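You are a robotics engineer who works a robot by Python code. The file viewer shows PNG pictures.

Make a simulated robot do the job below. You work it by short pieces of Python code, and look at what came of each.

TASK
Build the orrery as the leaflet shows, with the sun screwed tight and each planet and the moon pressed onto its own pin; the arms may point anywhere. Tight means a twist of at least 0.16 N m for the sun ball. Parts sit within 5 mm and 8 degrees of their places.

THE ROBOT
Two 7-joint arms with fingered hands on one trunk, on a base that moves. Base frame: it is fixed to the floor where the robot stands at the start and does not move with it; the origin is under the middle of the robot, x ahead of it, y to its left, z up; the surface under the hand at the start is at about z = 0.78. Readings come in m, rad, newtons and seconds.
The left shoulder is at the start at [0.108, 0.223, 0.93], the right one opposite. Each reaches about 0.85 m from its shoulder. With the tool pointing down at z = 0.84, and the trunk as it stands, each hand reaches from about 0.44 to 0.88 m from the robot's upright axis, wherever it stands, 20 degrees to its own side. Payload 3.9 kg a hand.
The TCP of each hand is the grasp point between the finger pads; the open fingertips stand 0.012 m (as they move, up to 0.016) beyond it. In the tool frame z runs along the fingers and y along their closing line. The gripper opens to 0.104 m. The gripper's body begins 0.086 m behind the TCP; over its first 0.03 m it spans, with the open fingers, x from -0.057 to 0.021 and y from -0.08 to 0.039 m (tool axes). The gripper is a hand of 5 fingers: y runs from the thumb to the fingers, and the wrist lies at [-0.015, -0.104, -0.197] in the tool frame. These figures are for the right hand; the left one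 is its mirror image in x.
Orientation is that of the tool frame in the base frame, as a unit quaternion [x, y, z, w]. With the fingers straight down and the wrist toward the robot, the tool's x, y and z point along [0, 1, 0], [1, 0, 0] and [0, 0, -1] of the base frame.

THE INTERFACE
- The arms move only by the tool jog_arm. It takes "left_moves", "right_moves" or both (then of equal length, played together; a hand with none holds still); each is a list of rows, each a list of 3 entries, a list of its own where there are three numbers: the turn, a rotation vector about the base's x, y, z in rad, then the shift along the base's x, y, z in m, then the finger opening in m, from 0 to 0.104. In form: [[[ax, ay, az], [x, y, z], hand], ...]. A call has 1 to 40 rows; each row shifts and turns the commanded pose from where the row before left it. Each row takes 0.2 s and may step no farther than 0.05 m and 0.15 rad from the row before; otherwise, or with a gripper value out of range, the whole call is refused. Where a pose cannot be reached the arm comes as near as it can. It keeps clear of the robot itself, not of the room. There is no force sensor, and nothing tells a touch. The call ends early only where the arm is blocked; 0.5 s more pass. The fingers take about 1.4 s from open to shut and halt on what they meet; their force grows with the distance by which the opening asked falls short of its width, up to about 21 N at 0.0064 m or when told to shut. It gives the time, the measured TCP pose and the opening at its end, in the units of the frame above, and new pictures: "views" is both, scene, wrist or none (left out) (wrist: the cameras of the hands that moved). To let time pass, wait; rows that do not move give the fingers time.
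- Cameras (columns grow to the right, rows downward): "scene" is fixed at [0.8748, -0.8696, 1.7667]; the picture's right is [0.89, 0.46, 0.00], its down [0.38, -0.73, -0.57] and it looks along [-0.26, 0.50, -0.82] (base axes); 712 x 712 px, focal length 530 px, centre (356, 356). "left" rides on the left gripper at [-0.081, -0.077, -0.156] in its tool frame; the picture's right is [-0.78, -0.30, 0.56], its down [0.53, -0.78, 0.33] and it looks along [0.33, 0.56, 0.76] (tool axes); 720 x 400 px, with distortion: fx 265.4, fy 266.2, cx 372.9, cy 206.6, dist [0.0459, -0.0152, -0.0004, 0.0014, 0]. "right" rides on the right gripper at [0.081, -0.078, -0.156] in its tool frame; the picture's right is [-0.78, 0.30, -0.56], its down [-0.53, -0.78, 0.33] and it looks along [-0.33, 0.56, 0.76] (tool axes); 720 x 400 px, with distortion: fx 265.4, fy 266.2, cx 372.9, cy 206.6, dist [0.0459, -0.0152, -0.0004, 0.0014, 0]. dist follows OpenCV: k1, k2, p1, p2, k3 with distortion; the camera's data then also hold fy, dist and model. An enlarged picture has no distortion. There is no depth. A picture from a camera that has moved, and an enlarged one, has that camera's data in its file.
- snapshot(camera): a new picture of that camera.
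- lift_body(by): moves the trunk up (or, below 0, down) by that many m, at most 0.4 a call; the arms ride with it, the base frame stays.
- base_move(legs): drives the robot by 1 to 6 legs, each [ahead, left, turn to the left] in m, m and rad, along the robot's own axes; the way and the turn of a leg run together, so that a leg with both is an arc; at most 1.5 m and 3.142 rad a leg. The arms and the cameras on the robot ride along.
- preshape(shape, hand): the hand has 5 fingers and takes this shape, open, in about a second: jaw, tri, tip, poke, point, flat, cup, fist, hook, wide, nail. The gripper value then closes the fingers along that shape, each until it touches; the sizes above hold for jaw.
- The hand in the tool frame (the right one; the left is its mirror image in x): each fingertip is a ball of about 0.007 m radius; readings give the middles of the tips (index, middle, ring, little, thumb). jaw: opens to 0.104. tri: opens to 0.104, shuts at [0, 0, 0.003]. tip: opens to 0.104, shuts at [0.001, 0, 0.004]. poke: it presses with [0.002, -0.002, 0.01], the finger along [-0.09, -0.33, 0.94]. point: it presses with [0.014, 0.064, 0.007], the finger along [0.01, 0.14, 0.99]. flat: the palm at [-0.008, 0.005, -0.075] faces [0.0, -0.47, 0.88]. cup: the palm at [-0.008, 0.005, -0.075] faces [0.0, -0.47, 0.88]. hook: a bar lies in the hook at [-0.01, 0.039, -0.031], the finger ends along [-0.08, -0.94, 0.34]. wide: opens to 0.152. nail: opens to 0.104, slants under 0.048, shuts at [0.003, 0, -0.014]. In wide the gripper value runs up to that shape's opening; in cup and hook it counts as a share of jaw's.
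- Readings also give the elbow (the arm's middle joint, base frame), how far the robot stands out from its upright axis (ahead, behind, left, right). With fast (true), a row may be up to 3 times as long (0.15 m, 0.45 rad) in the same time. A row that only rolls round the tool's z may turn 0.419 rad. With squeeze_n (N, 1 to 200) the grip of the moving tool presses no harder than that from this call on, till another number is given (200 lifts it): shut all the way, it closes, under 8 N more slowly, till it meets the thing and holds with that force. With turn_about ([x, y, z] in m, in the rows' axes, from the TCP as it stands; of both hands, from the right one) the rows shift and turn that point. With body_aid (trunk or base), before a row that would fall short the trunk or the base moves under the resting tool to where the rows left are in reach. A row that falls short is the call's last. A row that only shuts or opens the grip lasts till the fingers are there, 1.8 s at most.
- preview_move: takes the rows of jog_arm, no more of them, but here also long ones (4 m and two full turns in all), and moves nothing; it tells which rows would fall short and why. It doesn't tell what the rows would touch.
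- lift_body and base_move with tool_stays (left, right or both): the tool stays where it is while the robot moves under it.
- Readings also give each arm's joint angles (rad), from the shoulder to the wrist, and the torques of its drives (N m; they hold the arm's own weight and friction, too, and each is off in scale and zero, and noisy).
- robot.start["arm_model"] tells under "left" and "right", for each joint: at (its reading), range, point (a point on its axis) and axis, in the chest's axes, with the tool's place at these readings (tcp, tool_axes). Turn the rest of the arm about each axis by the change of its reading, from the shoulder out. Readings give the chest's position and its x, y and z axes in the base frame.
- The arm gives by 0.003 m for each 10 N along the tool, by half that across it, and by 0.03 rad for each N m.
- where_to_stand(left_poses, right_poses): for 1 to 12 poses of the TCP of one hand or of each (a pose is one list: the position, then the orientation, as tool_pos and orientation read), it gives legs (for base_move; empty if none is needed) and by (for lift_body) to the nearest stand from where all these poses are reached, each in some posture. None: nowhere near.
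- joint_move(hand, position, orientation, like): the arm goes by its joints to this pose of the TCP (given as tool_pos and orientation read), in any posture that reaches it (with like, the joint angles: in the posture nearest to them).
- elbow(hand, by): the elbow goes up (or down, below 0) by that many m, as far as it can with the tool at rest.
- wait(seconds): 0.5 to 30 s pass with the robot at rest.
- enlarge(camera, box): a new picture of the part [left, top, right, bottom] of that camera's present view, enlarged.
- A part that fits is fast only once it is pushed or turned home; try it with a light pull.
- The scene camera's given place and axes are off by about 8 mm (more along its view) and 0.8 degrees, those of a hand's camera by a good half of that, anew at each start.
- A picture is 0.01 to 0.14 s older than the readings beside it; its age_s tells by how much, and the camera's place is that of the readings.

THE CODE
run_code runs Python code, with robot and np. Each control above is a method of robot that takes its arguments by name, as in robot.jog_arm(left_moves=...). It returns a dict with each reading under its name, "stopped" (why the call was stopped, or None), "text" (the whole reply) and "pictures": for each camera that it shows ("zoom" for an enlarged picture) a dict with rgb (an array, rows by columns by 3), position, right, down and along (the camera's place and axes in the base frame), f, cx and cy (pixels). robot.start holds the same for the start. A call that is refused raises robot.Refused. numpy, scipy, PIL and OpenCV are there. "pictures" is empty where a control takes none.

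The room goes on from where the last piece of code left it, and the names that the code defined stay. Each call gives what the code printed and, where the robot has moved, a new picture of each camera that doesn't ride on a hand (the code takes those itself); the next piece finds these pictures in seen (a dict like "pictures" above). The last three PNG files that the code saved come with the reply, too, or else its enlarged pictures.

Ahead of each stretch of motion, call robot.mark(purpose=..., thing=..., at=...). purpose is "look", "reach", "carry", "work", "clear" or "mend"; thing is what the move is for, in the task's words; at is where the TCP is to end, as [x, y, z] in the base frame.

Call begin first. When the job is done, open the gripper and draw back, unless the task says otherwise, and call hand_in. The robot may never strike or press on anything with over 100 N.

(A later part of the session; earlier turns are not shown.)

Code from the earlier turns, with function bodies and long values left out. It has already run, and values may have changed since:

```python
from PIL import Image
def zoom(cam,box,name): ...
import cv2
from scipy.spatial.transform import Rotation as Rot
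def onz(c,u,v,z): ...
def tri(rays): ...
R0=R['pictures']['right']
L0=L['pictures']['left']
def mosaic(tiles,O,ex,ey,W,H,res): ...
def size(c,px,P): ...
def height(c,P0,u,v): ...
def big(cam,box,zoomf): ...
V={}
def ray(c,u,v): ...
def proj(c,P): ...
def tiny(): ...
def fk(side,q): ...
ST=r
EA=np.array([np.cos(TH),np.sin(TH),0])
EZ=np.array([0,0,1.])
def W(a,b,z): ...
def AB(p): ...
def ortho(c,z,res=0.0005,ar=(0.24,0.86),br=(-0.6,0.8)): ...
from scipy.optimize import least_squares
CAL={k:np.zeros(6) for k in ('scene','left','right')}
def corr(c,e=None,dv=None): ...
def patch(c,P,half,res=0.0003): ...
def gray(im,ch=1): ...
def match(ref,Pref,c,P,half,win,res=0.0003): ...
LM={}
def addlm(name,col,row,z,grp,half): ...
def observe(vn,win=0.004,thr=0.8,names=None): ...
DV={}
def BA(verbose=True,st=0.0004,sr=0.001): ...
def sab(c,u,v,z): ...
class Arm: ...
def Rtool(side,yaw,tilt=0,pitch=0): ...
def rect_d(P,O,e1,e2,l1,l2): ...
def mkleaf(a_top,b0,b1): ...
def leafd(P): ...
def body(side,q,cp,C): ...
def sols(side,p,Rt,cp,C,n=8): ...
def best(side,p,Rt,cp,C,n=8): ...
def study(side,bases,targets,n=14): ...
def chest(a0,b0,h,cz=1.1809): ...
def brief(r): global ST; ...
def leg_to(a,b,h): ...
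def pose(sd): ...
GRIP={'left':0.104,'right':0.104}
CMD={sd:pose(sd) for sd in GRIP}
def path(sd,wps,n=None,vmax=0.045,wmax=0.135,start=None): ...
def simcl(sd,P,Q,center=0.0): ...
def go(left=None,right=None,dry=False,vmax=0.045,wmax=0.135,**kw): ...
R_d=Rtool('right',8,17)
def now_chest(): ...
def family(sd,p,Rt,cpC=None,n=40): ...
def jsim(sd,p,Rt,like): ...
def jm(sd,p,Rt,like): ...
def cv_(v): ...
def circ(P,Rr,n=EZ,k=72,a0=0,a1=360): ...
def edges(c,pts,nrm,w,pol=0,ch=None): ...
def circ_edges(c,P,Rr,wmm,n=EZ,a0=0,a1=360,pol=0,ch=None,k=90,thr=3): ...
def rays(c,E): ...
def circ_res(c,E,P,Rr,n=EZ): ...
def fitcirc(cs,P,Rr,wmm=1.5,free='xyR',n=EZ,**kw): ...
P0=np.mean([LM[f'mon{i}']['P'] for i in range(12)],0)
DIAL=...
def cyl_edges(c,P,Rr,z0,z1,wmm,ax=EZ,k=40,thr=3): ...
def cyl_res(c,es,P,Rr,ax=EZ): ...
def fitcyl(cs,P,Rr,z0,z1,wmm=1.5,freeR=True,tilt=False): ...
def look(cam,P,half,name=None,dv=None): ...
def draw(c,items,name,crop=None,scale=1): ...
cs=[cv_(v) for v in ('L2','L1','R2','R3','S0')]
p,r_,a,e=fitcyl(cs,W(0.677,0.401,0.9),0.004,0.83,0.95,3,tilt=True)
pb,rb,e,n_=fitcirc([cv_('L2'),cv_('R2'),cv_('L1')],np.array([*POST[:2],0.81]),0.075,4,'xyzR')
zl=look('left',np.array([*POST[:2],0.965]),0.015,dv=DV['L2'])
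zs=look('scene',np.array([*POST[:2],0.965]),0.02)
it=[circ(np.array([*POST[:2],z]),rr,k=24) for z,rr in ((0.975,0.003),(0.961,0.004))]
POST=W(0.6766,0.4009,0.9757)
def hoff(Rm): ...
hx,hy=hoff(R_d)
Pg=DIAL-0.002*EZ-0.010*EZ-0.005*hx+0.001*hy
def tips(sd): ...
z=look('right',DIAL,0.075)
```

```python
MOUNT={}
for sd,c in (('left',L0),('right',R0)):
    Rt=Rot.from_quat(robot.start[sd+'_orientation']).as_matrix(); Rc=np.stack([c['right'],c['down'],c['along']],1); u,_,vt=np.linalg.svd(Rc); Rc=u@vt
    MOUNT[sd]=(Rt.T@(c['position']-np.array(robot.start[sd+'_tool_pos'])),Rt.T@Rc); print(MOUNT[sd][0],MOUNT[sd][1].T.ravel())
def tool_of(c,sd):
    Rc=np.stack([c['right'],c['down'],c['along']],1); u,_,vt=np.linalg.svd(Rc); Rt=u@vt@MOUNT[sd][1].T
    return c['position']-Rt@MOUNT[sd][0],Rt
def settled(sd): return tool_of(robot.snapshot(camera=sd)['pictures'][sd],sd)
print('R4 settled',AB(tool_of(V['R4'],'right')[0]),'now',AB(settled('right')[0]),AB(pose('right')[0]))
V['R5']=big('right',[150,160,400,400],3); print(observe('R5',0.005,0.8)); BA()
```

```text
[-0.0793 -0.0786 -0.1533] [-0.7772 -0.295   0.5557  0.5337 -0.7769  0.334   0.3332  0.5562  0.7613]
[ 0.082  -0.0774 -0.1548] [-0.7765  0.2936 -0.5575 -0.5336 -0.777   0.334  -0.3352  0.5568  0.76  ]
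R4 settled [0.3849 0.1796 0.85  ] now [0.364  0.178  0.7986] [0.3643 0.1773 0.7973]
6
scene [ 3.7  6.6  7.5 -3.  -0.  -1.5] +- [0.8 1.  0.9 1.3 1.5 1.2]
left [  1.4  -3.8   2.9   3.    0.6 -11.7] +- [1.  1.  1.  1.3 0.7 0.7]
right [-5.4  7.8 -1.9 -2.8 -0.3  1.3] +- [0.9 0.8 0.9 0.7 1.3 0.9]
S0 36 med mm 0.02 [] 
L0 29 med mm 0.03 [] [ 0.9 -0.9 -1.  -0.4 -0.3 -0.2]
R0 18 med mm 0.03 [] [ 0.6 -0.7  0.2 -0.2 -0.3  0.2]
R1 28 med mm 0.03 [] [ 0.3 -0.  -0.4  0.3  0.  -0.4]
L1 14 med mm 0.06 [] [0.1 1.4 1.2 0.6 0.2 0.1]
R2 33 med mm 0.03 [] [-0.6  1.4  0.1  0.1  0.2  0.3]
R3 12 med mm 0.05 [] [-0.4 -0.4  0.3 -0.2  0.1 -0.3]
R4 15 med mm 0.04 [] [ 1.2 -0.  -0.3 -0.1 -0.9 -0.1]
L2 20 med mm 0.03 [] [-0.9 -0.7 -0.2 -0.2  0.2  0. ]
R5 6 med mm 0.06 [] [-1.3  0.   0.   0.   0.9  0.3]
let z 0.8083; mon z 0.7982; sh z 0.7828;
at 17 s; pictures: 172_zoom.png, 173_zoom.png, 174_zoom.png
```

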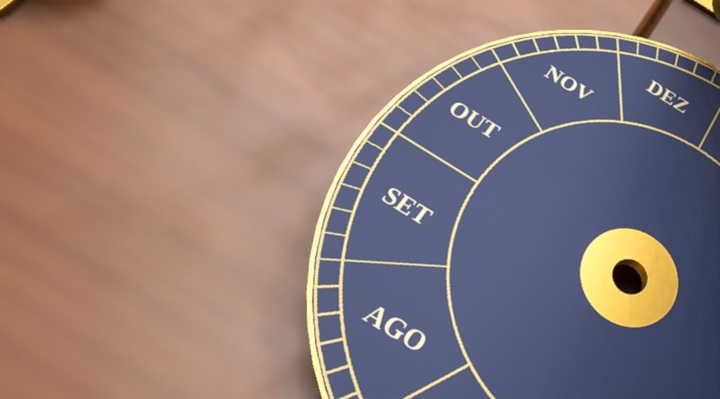

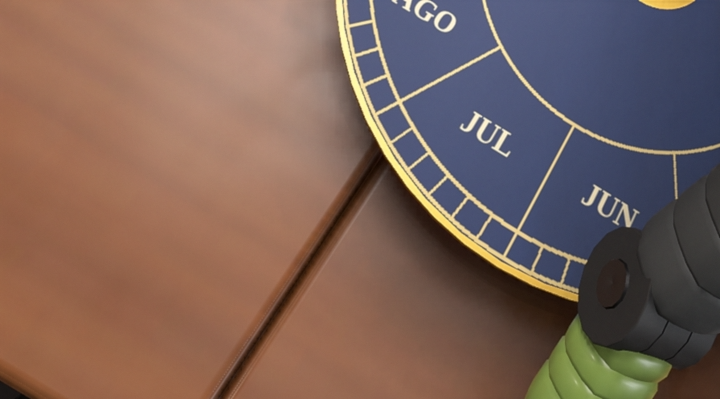

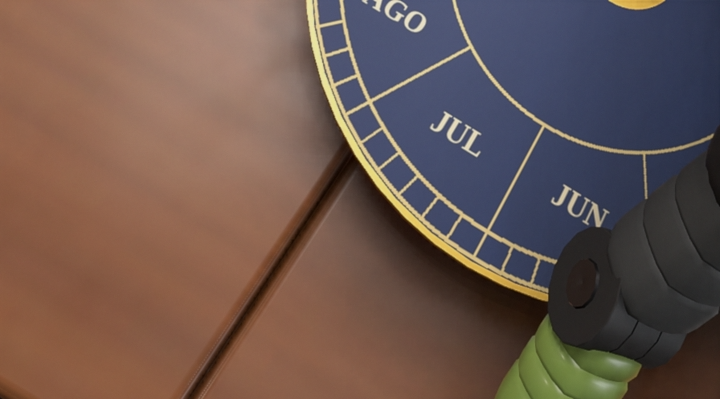

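```python
_BA=BA
def BA(verbose=True): _BA(verbose,st=0.0008,sr=0.0012)
BA(False); print({k:(v*1000).round(1) for k,v in CAL.items()})
DIAL,_,_,_=fitcirc([cv_(v) for v in ('R4','R5','R2','S0')],DIAL,0.012,2,'xyzR',pol=-1,ch=[1,1,-1]); print(AB(DIAL))
_path=path
def path(sd,wps,n=None,vmax=0.045,wmax=0.135,start=None): return _path(sd,wps,n,vmax,wmax,start or CMD[sd])
CMD['right']=(W(0.3638,0.1772,0.7974),R_d)
MLOG=[]
def go(left=None,right=None,dry=False,vmax=0.045,wmax=0.135,blend=0.25,extra=0,quiet=False,**kw):
    pl={sd:w for sd,w in (('left',left),('right',right)) if w}
    N=max(len(path(sd,w,vmax=vmax,wmax=wmax)[0]) for sd,w in pl.items())
    res={sd:path(sd,w,N,vmax=vmax,wmax=wmax) for sd,w in pl.items()}
    args={sd+'_moves':r[0]+[[[0,0,0],[0,0,0],r[0][-1][2]]]*extra for sd,r in res.items()}
    if dry:
        for sd,r in res.items(): print(sd,N,simcl(sd,r[1],r[2]))
        if dry>1: print(robot.preview_move(**args)['text'].split('\n')[0])
        return
    r=robot.jog_arm(**args,views='wrist',**kw)
    for sd in res: GRIP[sd]=res[sd][0][-1][2]; CMD[sd]=(res[sd][1][-1],res[sd][2][-1].as_matrix())
    after(r,list(res),blend); return r
def after(r,sides,blend):
    global ST
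    ST=r; cp,C=now_chest(); s='t %.1f'%r['clock']+(' STOPPED %s'%r['stopped'] if r['stopped'] else '')
    for sd in sides:
        p,Rm=pose(sd); ep=p-CMD[sd][0]; er=Rot.from_matrix(Rm@CMD[sd][1].T).as_rotvec()
        B,rr,el=body(sd,np.array(r[sd+'_joint angles']),cp,C)
        s+='\n %s %s w %.4f err mm %s deg %s el %s cl %.3f q %s'%(sd,AB(p),r[sd+'_width'],(AB(ep)*1000).round(1),np.degrees(AB(er)).round(1),AB(r[sd+'_elbow']).round(2),(leafd(B)-rr).min(),np.round(r[sd+'_joint angles'],2))
        CMD[sd]=(CMD[sd][0]+blend*ep,Rot.from_rotvec(blend*0.5*er).as_matrix()@CMD[sd][1])
        c=r['pictures'].get(sd)
        if c is not None: MLOG.append((sd,Rm.T@(c['position']-p),Rm.T@np.stack([c['right'],c['down'],c['along']],1)))
    extra=[l for l in r['text'].split('\n') if not l.startswith(('clock','left_','right_','trunk travel','robot x','stands out','chest ','left joints allow','right joints allow'))]
    print(s+('\n TEXT: %s'%extra if extra else ''))
def grip(sd,w,n=None,rows=1):
    kw={} if n is None else dict(squeeze_n=n)
    r=robot.jog_arm(**{sd+'_moves':[[[0,0,0],[0,0,0],w]]*rows},views='wrist',**kw); GRIP[sd]=w; after(r,[sd],0); return r
Pg=DIAL-0.002*EZ-0.0103*EZ-0.005*hx+0.001*hy
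go(right=[(Pg,R_d)],vmax=0.008)
for t in tips('right'): print(AB(t), np.linalg.norm((t-DIAL)[:2]).round(4))
grip('right',0.12,20,rows=2)
for t in tips('right'): print(AB(t), np.linalg.norm((t-DIAL)[:2]).round(4))
print(MLOG)
z=look('scene',DIAL,0.12); draw(z,list(tips('right')),'s.png')
z=look('right',DIAL,0.075); draw(z,list(tips('right'))+[circ(DIAL,0.012,k=24)],'r.png')
```

```text
{'scene': array([ 3.7,  6.4,  7.2, -2.4,  0.1, -1.6]), 'left': array([  1.3,  -4. ,   2.4,   3. ,   0.5, -11.4]), 'right': array([-5.2,  7.6, -2.2, -2.4, -0.6,  1.5])}
[0.3647 0.1807 0.7984]
t 17.6
 right [0.3649 0.1756 0.7866] w 0.1520 err mm [-1.5 -0.3  0.5] deg [ 0.1 -0.1 -0.1] el [ 0.14 -0.12  1.15] cl 0.057 q [-0.15  1.27 -0.91  2.16 -0.16 -0.49  1.55]
[0.4452 0.1885 0.8023] 0.0808
[0.4494 0.1726 0.796 ] 0.0851
[0.4525 0.1549 0.7944] 0.0916
[0.4484 0.1326 0.8088] 0.0966
[0.2822 0.1608 0.8013] 0.0848
t 18.9
 right [0.3668 0.1758 0.7893] w 0.1340 err mm [0.8 0.  3.1] deg [-0.2 -0.4 -0.2] el [ 0.13 -0.11  1.15] cl 0.058 q [-0.15  1.27 -0.9   2.17 -0.17 -0.5   1.56]
[0.4388 0.1905 0.7979] 0.0747
[0.4399 0.1732 0.7913] 0.0755
[0.441  0.1582 0.7877] 0.0796
[0.4382 0.1369 0.8009] 0.0855
[0.293  0.1651 0.7967] 0.0734
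[('right', array([ 0.0838, -0.0757, -0.1557]), array([[-0.7764, -0.5347, -0.3336],
       [ 0.2973, -0.7775,  0.5542],
       [-0.5557,  0.3312,  0.7626]])), ('right', array([ 0.0808, -0.0791, -0.1546]), array([[-0.7772, -0.5335, -0.3337],
       [ 0.2959, -0.7778,  0.5545],
       [-0.5554,  0.3323,  0.7622]]))]
at 19 s; pictures: scene, s.png, r.png
```

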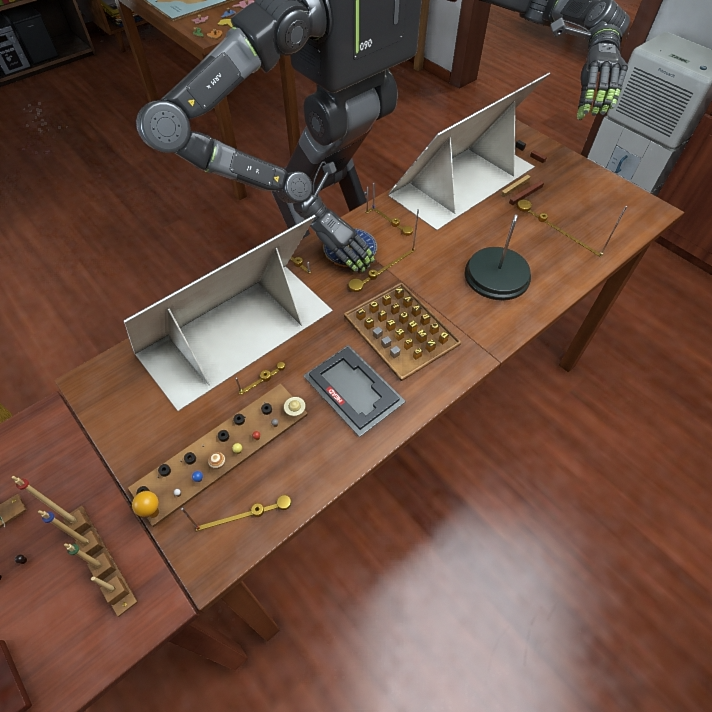

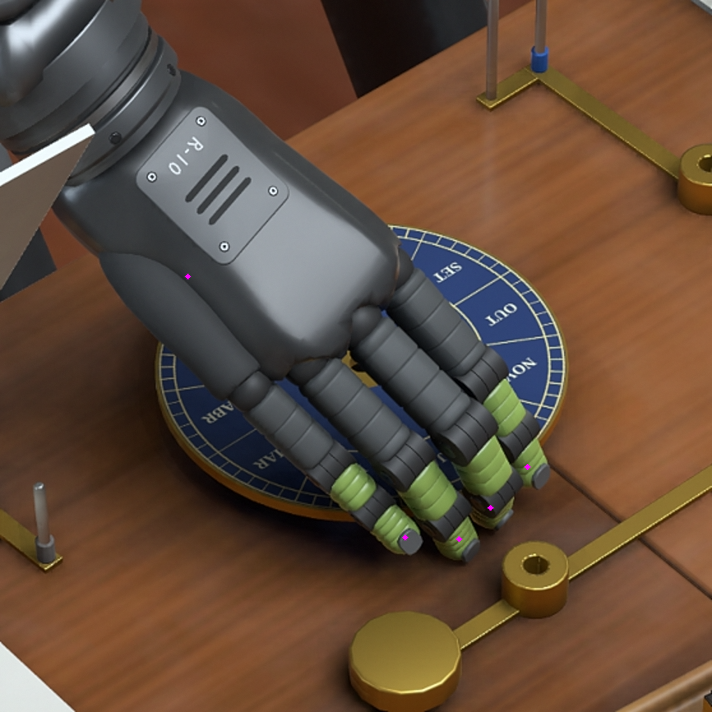

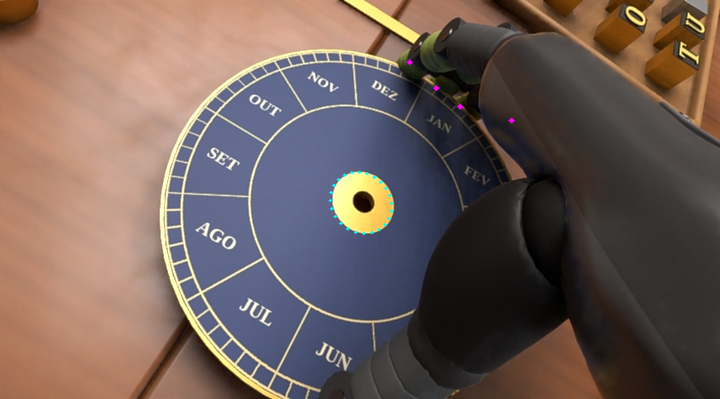

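```python
def fitpose(cs,P,n,circs,wmm=1.5,tiltprior=0.1,verbose=False):
    """circs: list of dict(R,dz,pol,ch,a0,a1[,cams]); pose of a round part: centre P and axis n"""
    cs=cs if isinstance(cs,list) else [cs]; x=np.array([*P,n[0]/n[2],n[1]/n[2]],float); x0=x.copy()
    def un(y): a=np.array([y[3],y[4],1]); return y[:3],a/np.linalg.norm(a)
    for w in (wmm,wmm*0.7,wmm*0.5,min(wmm*0.4,0.6),min(wmm*0.3,0.4)):
        p,a=un(x); Es=[]
        for i,c in enumerate(cs):
            for k in circs:
                if i in k.get('cams',[i]): Es.append((c,k,circ_edges(c,p+k.get('dz',0)*a,k['R'],w,a,k.get('a0',0),k.get('a1',360),k.get('pol',0),k.get('ch'),k.get('k',72),k.get('thr',3))))
        def f(y):
            p,a=un(y); return np.concatenate([circ_res(c,E,p+k.get('dz',0)*a,k['R'],a)*1000 for c,k,E in Es]+[(y-x0)[3:]/tiltprior*0.3,(y-x0)[:3]*20])
        s=least_squares(f,x,loss='cauchy',f_scale=max(0.06,w*0.15),x_scale=[.001]*3+[.02]*2); x=s.x
    p,a=un(x)
    if verbose: print('   res',[(k['R'],len(E),round(float(np.median(circ_res(c,E,p+k.get('dz',0)*a,k['R'],a)))*1000,2)) for c,k,E in Es if len(E)])
    return p,a,float(np.median(np.abs(s.fun)))
print(fitcirc(cv_('R4'),DIAL,0.042,2,'R',pol=1,a0=0,a1=200),fitcirc(cv_('R4'),DIAL,0.012,1,'R',pol=-1,ch=[1,1,-1]))
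Rin=fitcirc(cv_('R4'),DIAL,0.042,2,'R',pol=1,a0=0,a1=200)[1]
DC=[dict(R=0.01205,pol=-1,ch=[1,1,-1]),dict(R=Rin,pol=1,a0=-30,a1=200),dict(R=0.07005,pol=-1,a0=20,a1=165)]
def incam(c,P,n): Rc=np.stack([c['right'],c['down'],c['along']],1); return Rc.T@(P-c['position']),Rc.T@n
def fromcam(c,pn): Rc=np.stack([c['right'],c['down'],c['along']],1); return c['position']+Rc@pn[0],Rc@pn[1]
p,a,e=fitpose(z,DIAL,EZ,DC,2,verbose=True); H0=incam(z,p,a); print(AB(p),AB(a),e,H0)
robot.mark(purpose='carry',thing='dial',at=list(W(0.6766,0.396,0.802)))
go(right=[(CMD['right'][0]+[0,0,0.014],R_d)],vmax=0.007,blend=0)
z=look('right',DIAL+[0,0,0.012],0.075); p,a=fromcam(z,H0); p,a,e=fitpose(z,p,a,DC,3,verbose=True); H1=incam(z,p,a); print(AB(p),AB(a),e,H1)
draw(z,[circ(p,k['R'],a,48) for k in DC],'r.png')
for t in tips('right'): print(AB(t), np.linalg.norm((t-p)[:2]).round(4),((t-p)@a).round(4))
print(ST['right_joint torques'])
```

```text
(array([0.4058, 0.0309, 0.7984]), np.float64(0.041211831672926955), 0.13382708208143843, 90) (array([0.4058, 0.0309, 0.7984]), np.float64(0.012079378714552362), 0.021837764024374394, 90)
   res [(0.01205, 72, 0.05), (np.float64(0.041211831672926955), 72, -0.0), (0.07005, 72, -0.0)]
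[0.3653 0.18   0.798 ] [-0.0042 -0.0013  1.    ] 0.05714226199901584 (array([-0.0002,  0.0273,  0.1792]), array([ 0.3163, -0.4683, -0.825 ]))
t 20.0
 right [0.3654 0.176  0.8008] w 0.1242 err mm [-0.6  0.2  0.6] deg [ 0.1  0.1 -0.1] el [ 0.14 -0.12  1.16] cl 0.060 q [-0.14  1.31 -0.9   2.21 -0.13 -0.51  1.55]
   res [(0.01205, 59, -0.01), (np.float64(0.041211831672926955), 43, -0.14), (0.07005, 33, 0.02)]
[0.3606 0.1798 0.8021] [-0.3609 -0.1234  0.9244] 0.2530441316199762 (array([-0.0031,  0.036 ,  0.1841]), array([ 0.2432, -0.1096, -0.9638]))
[0.4292 0.19   0.804 ] 0.0694 -0.0243
[0.4338 0.1743 0.7997] 0.0734 -0.028
[0.4356 0.1572 0.7965] 0.0784 -0.0295
[0.4343 0.1366 0.8109] 0.0855 -0.0132
[0.2981 0.1654 0.8035] 0.0641 0.0256
[1.67, 10.47, 2.99, 5.07, -0.12, 0.33, -0.01]
at 20 s; pictures: scene, r.png
```

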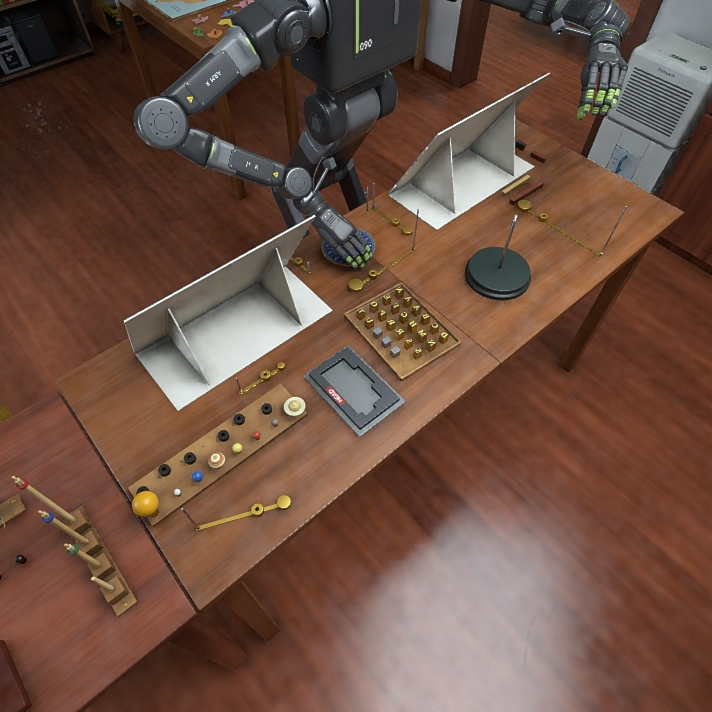

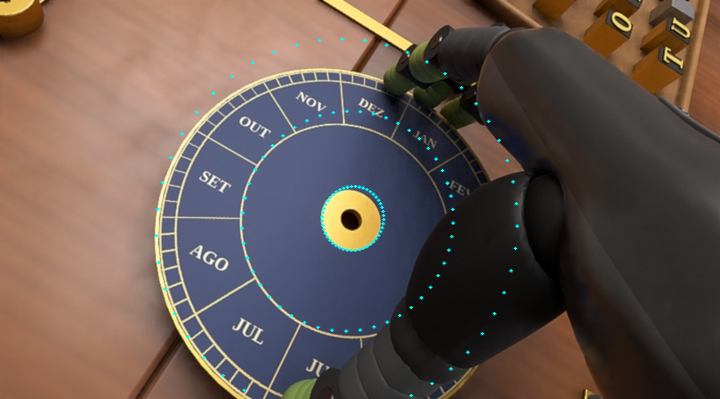

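```python
p,a,e=fitpose(z,DIAL,EZ,DC,2,verbose=True); print(AB(p),AB(a),e)
zs=look('scene',DIAL,0.09); print(AB(fitcirc(zs,DIAL,0.07,2,'xy',pol=0,a0=60,a1=140)[0]))
c=big('right',[230,130,430,400],4); Image.fromarray(c['rgb']).save('r.png'); print(c['rgb'].shape)
cc=corr(c); print([proj(cc,t).round(0) for t in tips('right')],ST['right_fingertips'])
```

```text
res [(0.01205, 72, 0.04), (np.float64(0.041211831672926955), 72, 0.01), (0.07005, 72, -0.0)]
[0.361  0.1799 0.7991] [-0.0017 -0.0023  1.    ] 0.052288014124018956
[0.3623 0.1774 0.7984]
(1071, 801, 3)
[array([654., 212.]), array([717., 247.]), array([781., 289.]), array([897., 312.]), array([453., 936.])] [[0.0059, 0.0651, -0.0016], [-0.0109, 0.0675, -0.0023], [-0.0282, 0.067, -0.0043], [-0.0433, 0.0629, -0.024], [-0.0004, -0.0681, -0.0029]]
at 20 s; pictures: r.png
```

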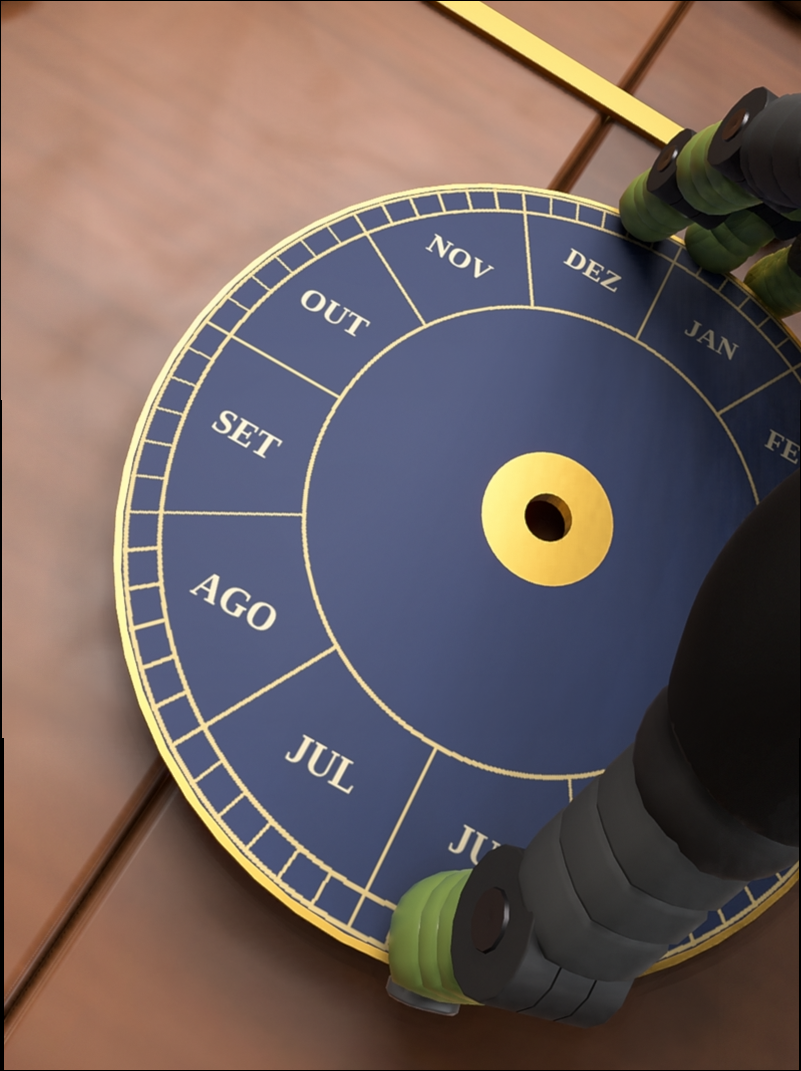

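```python
pt,Rt=CMD['right']
def intool(c,u,v,x,sd='right'):
    pt,Rt=CMD[sd]; o,d=ray(c,u,v); o=Rt.T@(o-pt); d=Rt.T@d; return o+d*(x-o[0])/d[0]
for nm,u,v,xs in [('idx DIP',666,164,(0.012,0.015)),('idx PIP',735,122,(0.014,0.018)),('thumb IP',490,920,(0.008,0.012)),('idx tip',654,212,(0.0059,)),('th tip',453,936,(0,))]:
    print(nm,[intool(cc,u,v,x) for x in xs])
zs=look('scene',DIAL+[0,0,0.02],0.10); draw(zs,list(tips('right')),'s.png')
```

```text
idx DIP [array([ 0.012 ,  0.0679, -0.0117]), array([ 0.015 ,  0.062 , -0.0175])]
idx PIP [array([ 0.014 ,  0.0624, -0.0358]), array([ 0.018 ,  0.0545, -0.0425])]
thumb IP [array([ 0.008 , -0.0669, -0.0247]), array([ 0.012 , -0.0675, -0.0315])]
idx tip [array([ 0.0059,  0.0649, -0.0017])]
th tip [array([ 0.    , -0.0687, -0.003 ])]
at 20 s; pictures: s.png
```

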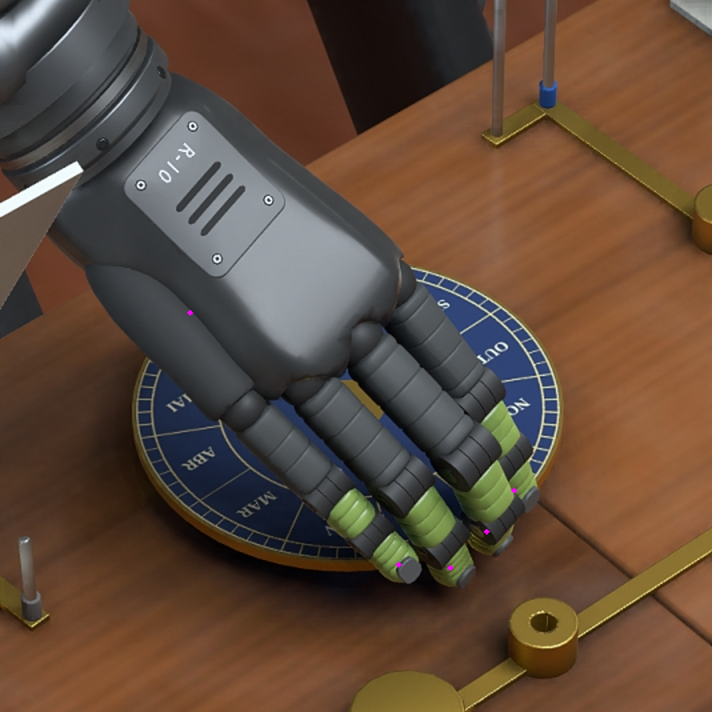

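```python
DIAL=W(0.3615,0.1795,0.7984)
R_d=Rtool('right',8,2); hx,hy=hoff(R_d)
Pg=DIAL.copy(); Pg[2]=0.7838; Pg+=-0.023*hx+0.0005*hy
robot.mark(purpose='mend',thing='dial',at=list(Pg))
p0,R0_=CMD['right']
go(right=[(p0+[0,0,0.004],R0_,0.152),((p0+Pg)/2+[0,0,0.012],Rtool('right',8,9),0.152),(Pg+[0,0,0.012],R_d,0.152),(Pg,R_d,0.152)],vmax=0.008,wmax=0.07)
for t in tips('right'): print(AB(t), np.linalg.norm((t-DIAL)[:2]).round(4))
grip('right',0.112,21,rows=1)
for t in tips('right'): print(AB(t), np.linalg.norm((t-DIAL)[:2]).round(4))
z=look('right',DIAL,0.075); p,a,e=fitpose(z,DIAL,EZ,DC,3,verbose=True); H0=incam(z,p,a); print(AB(p),AB(a),e,H0)
draw(z,[circ(p,k['R'],a,48) for k in DC],'r.png')
zs=look('scene',DIAL+[0,0,0.02],0.11); draw(zs,list(tips('right')),'s.png')
```

```text
t 21.8
 right [0.3656 0.1578 0.7847] w 0.1517 err mm [0.4 1.1 0.9] deg [0.1 0.3 0.2] el [ 0.14 -0.11  1.14] cl 0.067 q [-0.08  1.23 -1.    2.24 -0.19 -0.81  1.4 ]
[0.4474 0.1753 0.799 ] 0.086
[0.45   0.1582 0.7965] 0.091
[0.4518 0.1418 0.801 ] 0.0979
[0.4498 0.1221 0.8212] 0.1053
[0.2839 0.1457 0.7998] 0.0846
t 22.9
 right [0.3642 0.1575 0.7856] w 0.1298 err mm [-1.1  0.5  1.6] deg [ 0.  -0.   0.2] el [ 0.14 -0.11  1.14] cl 0.068 q [-0.08  1.23 -1.    2.24 -0.2  -0.81  1.4 ]
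[0.4339 0.173  0.7907] 0.0727
[0.4348 0.1567 0.788 ] 0.0767
[0.4335 0.1399 0.788 ] 0.0822
[0.4327 0.1237 0.808 ] 0.0905
[0.2917 0.1469 0.7918] 0.077
   res [(0.01205, 72, 0.03), (np.float64(0.041211831672926955), 72, 0.03), (0.07005, 72, -0.01)]
[0.3595 0.1814 0.7979] [-0.0014 -0.003   1.    ] 0.04287689762899616 (array([-0.0109,  0.0192,  0.1689]), array([ 0.5348, -0.3456, -0.7711]))
at 23 s; pictures: scene, r.png, s.png
```

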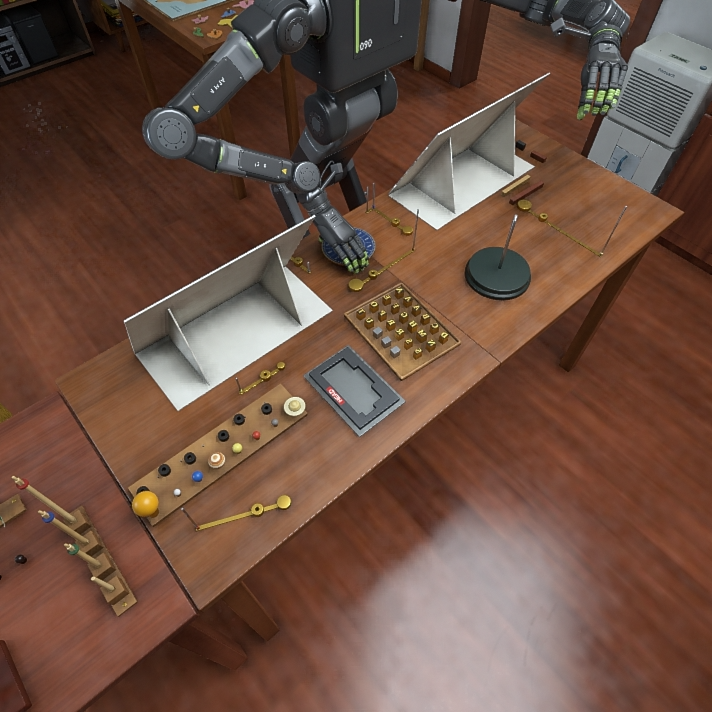

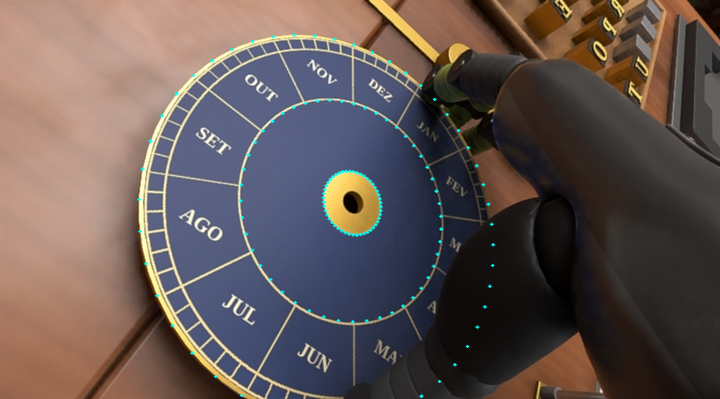

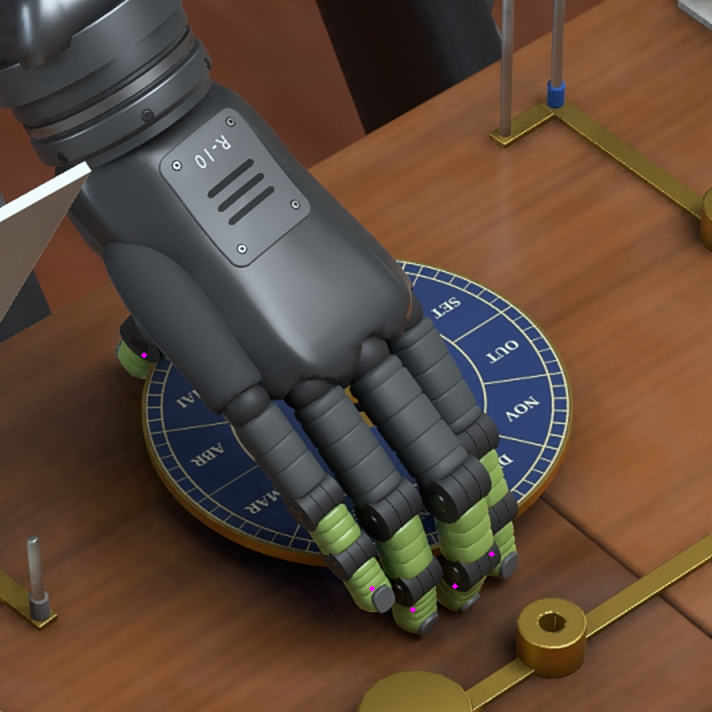

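```python
robot.mark(purpose='carry',thing='dial',at=list(W(0.6766,0.38,0.802)))
go(right=[(CMD['right'][0]+[0,0,0.016],R_d)],vmax=0.007,blend=0)
def dialpose(Hprev):
    c0=robot.snapshot(camera='right')['pictures']['right']; c0['cam']='right'
    p,a=fromcam(corr(c0),Hprev); z=look('right',p,0.075)
    p,_,_,_=fitcirc(z,p,0.01205,8,'xyz',n=a,pol=-1,ch=[1,1,-1])
    p,a,e=fitpose(z,p,a,DC[:2],4,tiltprior=0.03); p,a,e=fitpose(z,p,a,DC,1.5,verbose=True)
    draw(z,[circ(p,k['R'],a,48) for k in DC],'r.png'); H=incam(z,p,a); print(AB(p),AB(a),round(e,3),H); return p,a,H
p,a,H1=dialpose(H0)
for t in tips('right'): print(AB(t), np.linalg.norm((t-p)[:2]).round(4),((t-p)@a).round(4))
print(ST['right_joint torques'])
```

```text
t 24.2
 right [0.3658 0.1578 0.8012] w 0.1099 err mm [0.5 0.8 1.2] deg [ 0.2 -0.2  0.2] el [ 0.14 -0.12  1.15] cl 0.067 q [-0.08  1.26 -0.98  2.29 -0.17 -0.84  1.4 ]
numpy/_core/fromnumeric.py:3860: RuntimeWarning: Mean of empty slice.
  return _methods._mean(a, axis=axis, dtype=dtype,
numpy/_core/_methods.py:144: RuntimeWarning: invalid value encountered in scalar divide
  ret = ret.dtype.type(ret / rcount)
   res [(0.01205, 2, -0.0), (np.float64(0.041211831672926955), 1, -0.0)]
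[0.2769 0.2123 0.9713] [-0.0018 -0.0049  1.    ] 0.002 (array([ 0.017 ,  0.0032, -0.0085]), array([ 0.5356, -0.3458, -0.7704]))
[0.4247 0.1731 0.8009] 0.153 -0.1705
[0.4244 0.1557 0.7985] 0.158 -0.1727
[0.4263 0.139  0.8004] 0.1665 -0.1708
[0.4279 0.1225 0.8182] 0.1757 -0.1529
[0.3062 0.1495 0.8014] 0.0692 -0.1696
[0.27, 10.02, 2.72, 4.82, -0.13, 0.12, 0.04]
at 24 s; pictures: scene, r.png
```

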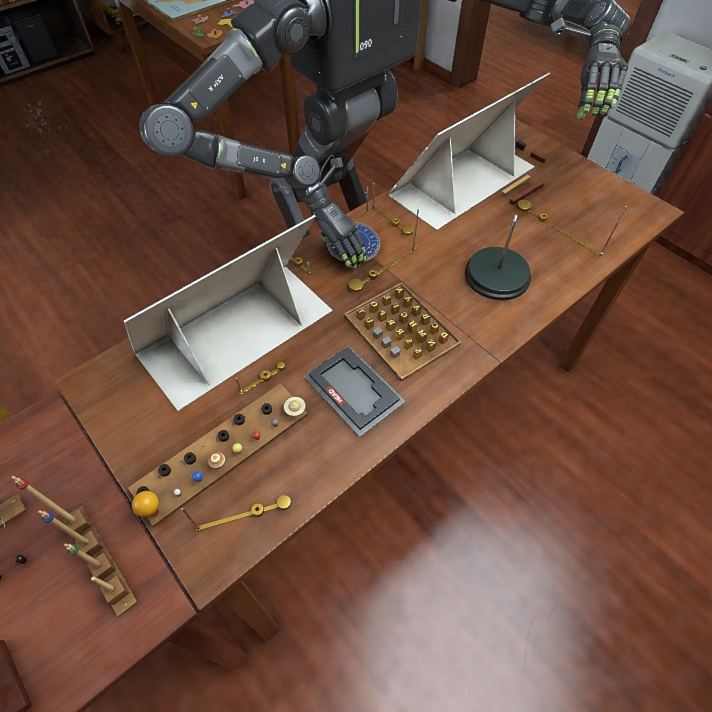

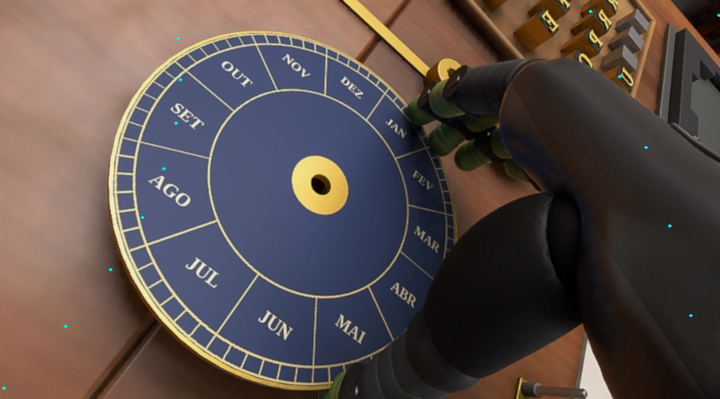

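```python
def goldseed(z,P0,zz):
    im=z['rgb'].astype(int); m=((im[...,0]>170)&(im[...,1]>130)&(im[...,0]-im[...,2]>60)).astype(np.uint8)
    blue=((im[...,2]>im[...,0]+10)).astype(np.uint8)
    n,lab,st,cen=cv2.connectedComponentsWithStats(m); best_=None
    for i in range(1,n):
        if st[i,4]<300: continue
        mk=(lab==i).astype(np.uint8); ring=cv2.dilate(mk,np.ones((13,13)))-cv2.dilate(mk,np.ones((7,7))); s=(blue*ring).sum()/max(ring.sum(),1)
        if st[i,4]>0.4*st[i,2]*st[i,3] and (best_ is None or s>best_[0]): best_=(s,cen[i])
    return onz(z,*best_[1],zz)
def dialpose(P0,a=EZ):
    z=look('right',P0,0.08); p=goldseed(z,P0,P0[2])
    p,a,e=fitpose(z,p,a,DC[:1],2,tiltprior=0.05); p,a,e=fitpose(z,p,a,DC[:2],4,tiltprior=0.05); p,a,e=fitpose(z,p,a,DC,1.5,verbose=True)
    draw(z,[circ(p,k['R'],a,48) for k in DC],'r.png'); H=incam(z,p,a); print(AB(p),AB(a),round(e,3),H); return p,a,H
p,a,H1=dialpose(DIAL+[0,0,0.005])
for t in tips('right'): print(AB(t), np.linalg.norm((t-p)[:2]).round(4),((t-p)@a).round(4))
zs=look('scene',DIAL+[0,0,0.01],0.11); draw(zs,list(tips('right'))+[circ(p,0.07,a,48)],'s.png')
```

```text
res [(0.01205, 72, 0.04), (np.float64(0.041211831672926955), 72, 0.05), (0.07005, 72, -0.01)]
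[0.3614 0.1959 0.8025] [ 0.0949 -0.0078  0.9955] 0.06 (array([-0.0267,  0.0137,  0.1756]), array([ 0.5743, -0.4096, -0.7088]))
[0.4247 0.1731 0.8009] 0.0673 0.0046
[0.4244 0.1557 0.7985] 0.0747 0.0024
[0.4263 0.139  0.8004] 0.0863 0.0045
[0.4279 0.1225 0.8182] 0.099 0.0225
[0.3062 0.1495 0.8014] 0.0721 -0.006
at 24 s; pictures: r.png, s.png
```

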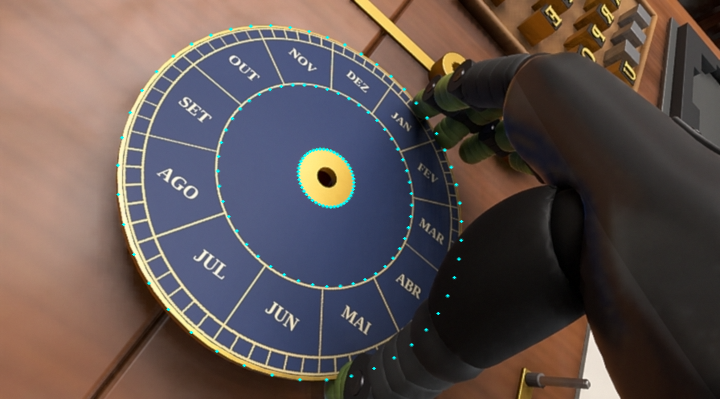

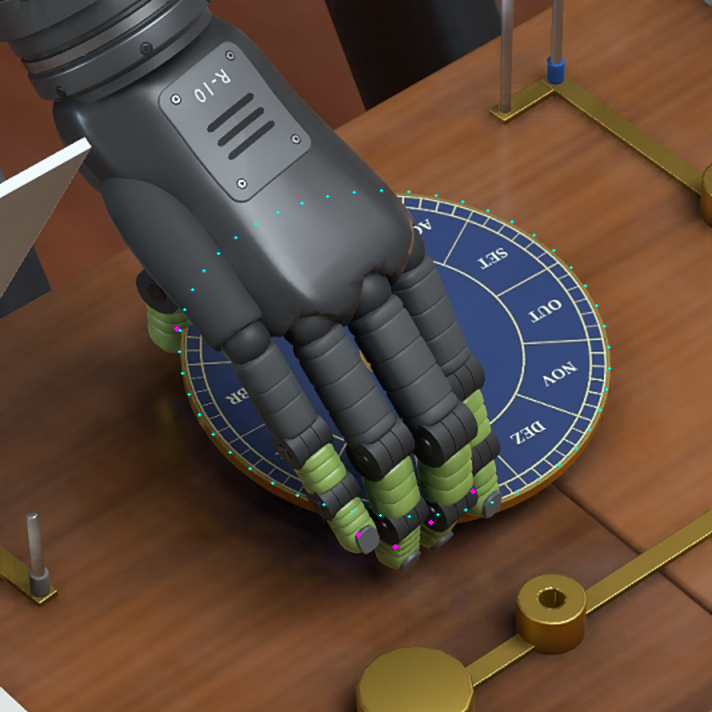

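```python
robot.mark(purpose='mend',thing='dial',at=list(W(0.362,0.20,0.782)))
p0=CMD['right'][0]
go(right=[(p0-[0,0,0.002],R_d,0.118),(p0-[0,0,0.002],R_d,0.135),(p0+[0,0,0.001],R_d,0.152)],vmax=0.002)
p,a,H1=dialpose(W(0.361,0.196,0.7984))
for t in tips('right'): print(AB(t), np.linalg.norm((t-p)[:2]).round(4),((t-p)@a).round(4))
```

```text
t 25.3
 right [0.3662 0.1591 0.8003] w 0.1456 err mm [ 0.9  2.  -0.7] deg [ 0.1 -0.   0.1] el [ 0.14 -0.12  1.15] cl 0.067 q [-0.08  1.26 -0.98  2.29 -0.17 -0.84  1.4 ]
   res [(0.01205, 72, 0.04), (np.float64(0.041211831672926955), 72, 0.03), (0.07005, 72, -0.01)]
[0.3671 0.1977 0.7977] [-0.001  -0.0001  1.    ] 0.061 (array([-0.0286,  0.0088,  0.1817]), array([ 0.5332, -0.3454, -0.7722]))
[0.4484 0.1754 0.8184] 0.0843 0.0206
[0.4451 0.1591 0.8088] 0.087 0.011
[0.4485 0.143  0.8124] 0.0981 0.0146
[0.445  0.1254 0.8316] 0.1063 0.0338
[0.2868 0.1474 0.8106] 0.0947 0.013
at 25 s; pictures: scene, r.png
```

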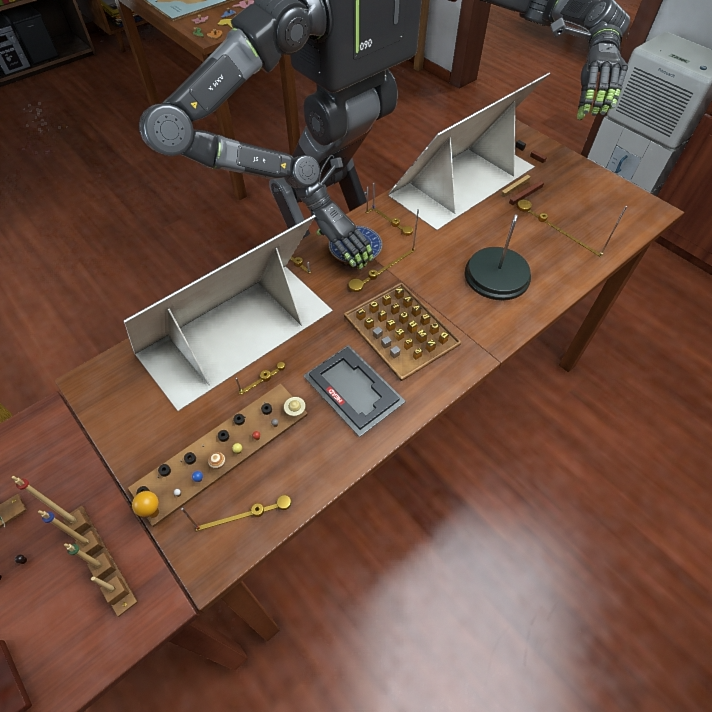

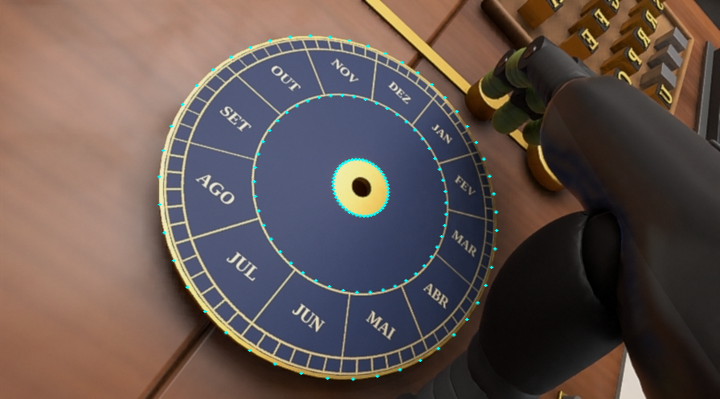

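```python
DIAL=W(0.367,0.1977,0.7982)
R_d=Rtool('right',8,0); hx,hy=hoff(R_d)
Pg=DIAL.copy(); Pg[2]=0.7808; Pg+=0.004*hx+0.001*hy
go(right=[(Pg+[0,0,0.02],R_d,0.152),(Pg+[0,0,0.012],R_d,0.152),(Pg,R_d,0.152)],vmax=0.012,wmax=0.07)
grip('right',0.126,21,rows=1)
p,a,H0=dialpose(DIAL)
for t in tips('right'): print(AB(t), np.linalg.norm((t-p)[:2]).round(4),((t-p)@a).round(4))
robot.mark(purpose='carry',thing='dial',at=list(W(0.6766,0.40,0.91)))
go(right=[(CMD['right'][0]+[0,0,0.016],R_d)],vmax=0.006,blend=0)
p,a,H1=dialpose(DIAL+[0,0,0.012])
for t in tips('right'): print(AB(t), np.linalg.norm((t-p)[:2]).round(4),((t-p)@a).round(4))
print(ST['right_joint torques'])
```

```text
t 27.5
 right [0.369  0.2025 0.7803] w 0.1518 err mm [ 1.6  0.7 -0.5] deg [ 0.1 -0.1  0.2] el [ 0.13 -0.08  1.08] cl 0.115 q [-0.05  1.05 -1.02  2.25 -0.21 -1.    1.28]
t 28.6
 right [0.367  0.2029 0.7821] w 0.1426 err mm [-0.8  0.9  1.4] deg [0.2 0.1 0.2] el [ 0.14 -0.08  1.08] cl 0.116 q [-0.05  1.05 -1.02  2.25 -0.2  -1.    1.28]
   res []
[0.3739 0.2949 0.7982] [0. 0. 1.] 0.0 (array([-0.0522, -0.0334,  0.155 ]), array([ 0.5596, -0.3265, -0.7617]))
[0.4404 0.2191 0.7911] 0.1008 -0.0071
[0.4437 0.2023 0.789 ] 0.1161 -0.0092
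[0.442  0.1868 0.7906] 0.1278 -0.0076
[0.4421 0.169  0.8097] 0.1432 0.0115
[0.2882 0.1909 0.795 ] 0.1348 -0.0032
t 29.9
 right [0.3659 0.2013 0.7969] w 0.1351 err mm [-1.9 -0.6  0.2] deg [ 0.1 -0.2  0.2] el [ 0.14 -0.09  1.09] cl 0.115 q [-0.05  1.08 -1.01  2.3  -0.18 -1.02  1.27]
Traceback (most recent call last):
  File "code40", line 11, in <module>
    p,a,H1=dialpose(DIAL+[0,0,0.012])
           ~~~~~~~~^^^^^^^^^^^^^^^^^^
  File "code38", line 12, in dialpose
    z=look('right',P0,0.08); p=goldseed(z,P0,P0[2])
                               ~~~~~~~~^^^^^^^^^^^^
  File "code38", line 10, in goldseed
    return onz(z,*best_[1],zz)
                  ~~~~~^^^
TypeError: 'NoneType' object is not subscriptable
at 30 s; pictures: scene, r.png
```

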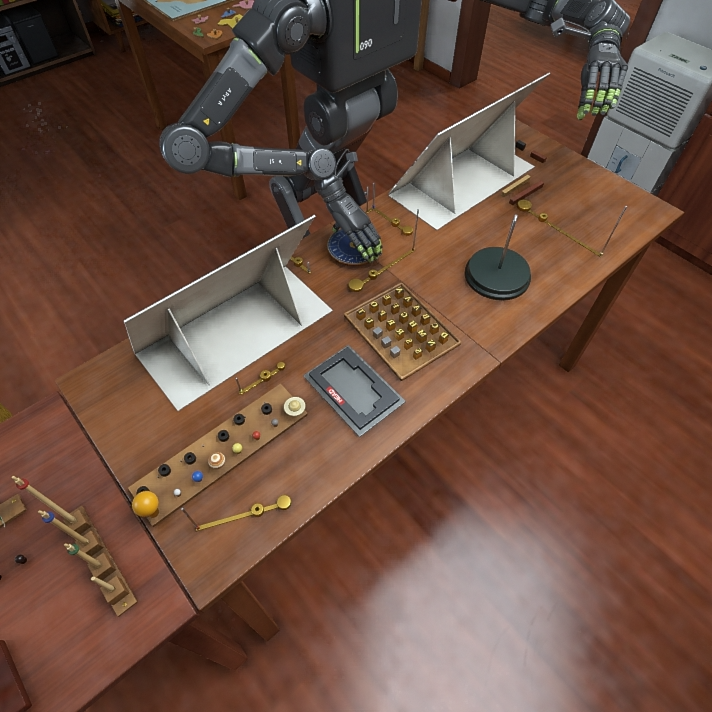

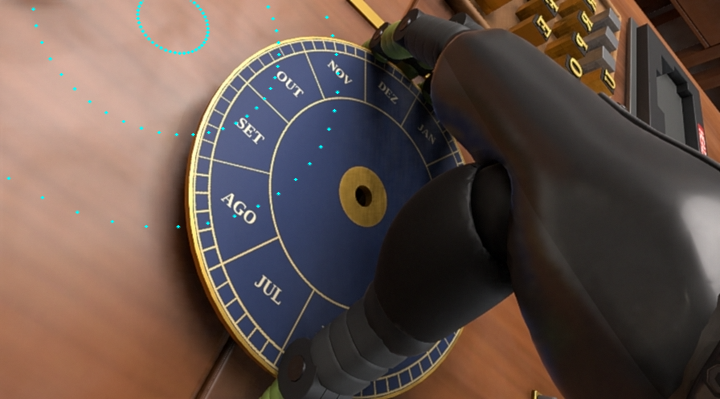

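```python
def goldseed(z,P0,zz):
    im=z['rgb'].astype(int); m=((im[...,0]-im[...,2]>30)&(im[...,1]-im[...,2]>20)).astype(np.uint8)
    blue=((im[...,2]>im[...,0]+6)).astype(np.uint8)
    n,lab,st,cen=cv2.connectedComponentsWithStats(m); best_=None
    for i in range(1,n):
        if st[i,4]<300 or st[i,4]>8000: continue
        mk=(lab==i).astype(np.uint8); ring=cv2.dilate(mk,np.ones((13,13)))-cv2.dilate(mk,np.ones((7,7))); s=(blue*ring).sum()/max(ring.sum(),1)
        if st[i,4]>0.4*st[i,2]*st[i,3] and (best_ is None or s>best_[0]): best_=(s,cen[i])
    return onz(z,*best_[1],zz)
DC[1].update(a0=10,a1=190); DC[2].update(a0=25,a1=155)
p,a,H1=dialpose(DIAL+[0,0,0.012])
for t in tips('right'): print(AB(t), np.linalg.norm((t-p)[:2]).round(4),((t-p)@a).round(4))
print(ST['right_joint torques'])
zs=look('scene',DIAL+[0,0,0.01],0.11); draw(zs,list(tips('right'))+[circ(p,0.07,a,48)],'s.png')
```

```text
res [(0.01205, 72, 0.02), (np.float64(0.041211831672926955), 72, -0.01), (0.07005, 71, -0.0)]
[0.3684 0.1929 0.7983] [-0.0033 -0.0009  1.    ] 0.043 (array([0.0084, 0.0383, 0.1889]), array([ 0.5611, -0.3285, -0.7597]))
[0.4365 0.218  0.8036] 0.0726 0.0051
[0.4407 0.2013 0.805 ] 0.0727 0.0064
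[0.44   0.1846 0.8035] 0.0721 0.005
[0.4386 0.1683 0.824 ] 0.0743 0.0255
[0.2946 0.191  0.8019] 0.0739 0.0039
[2.03, 8.24, 3.81, 5.99, -0.68, 0.19, 0.1]
at 30 s; pictures: r.png, s.png
```

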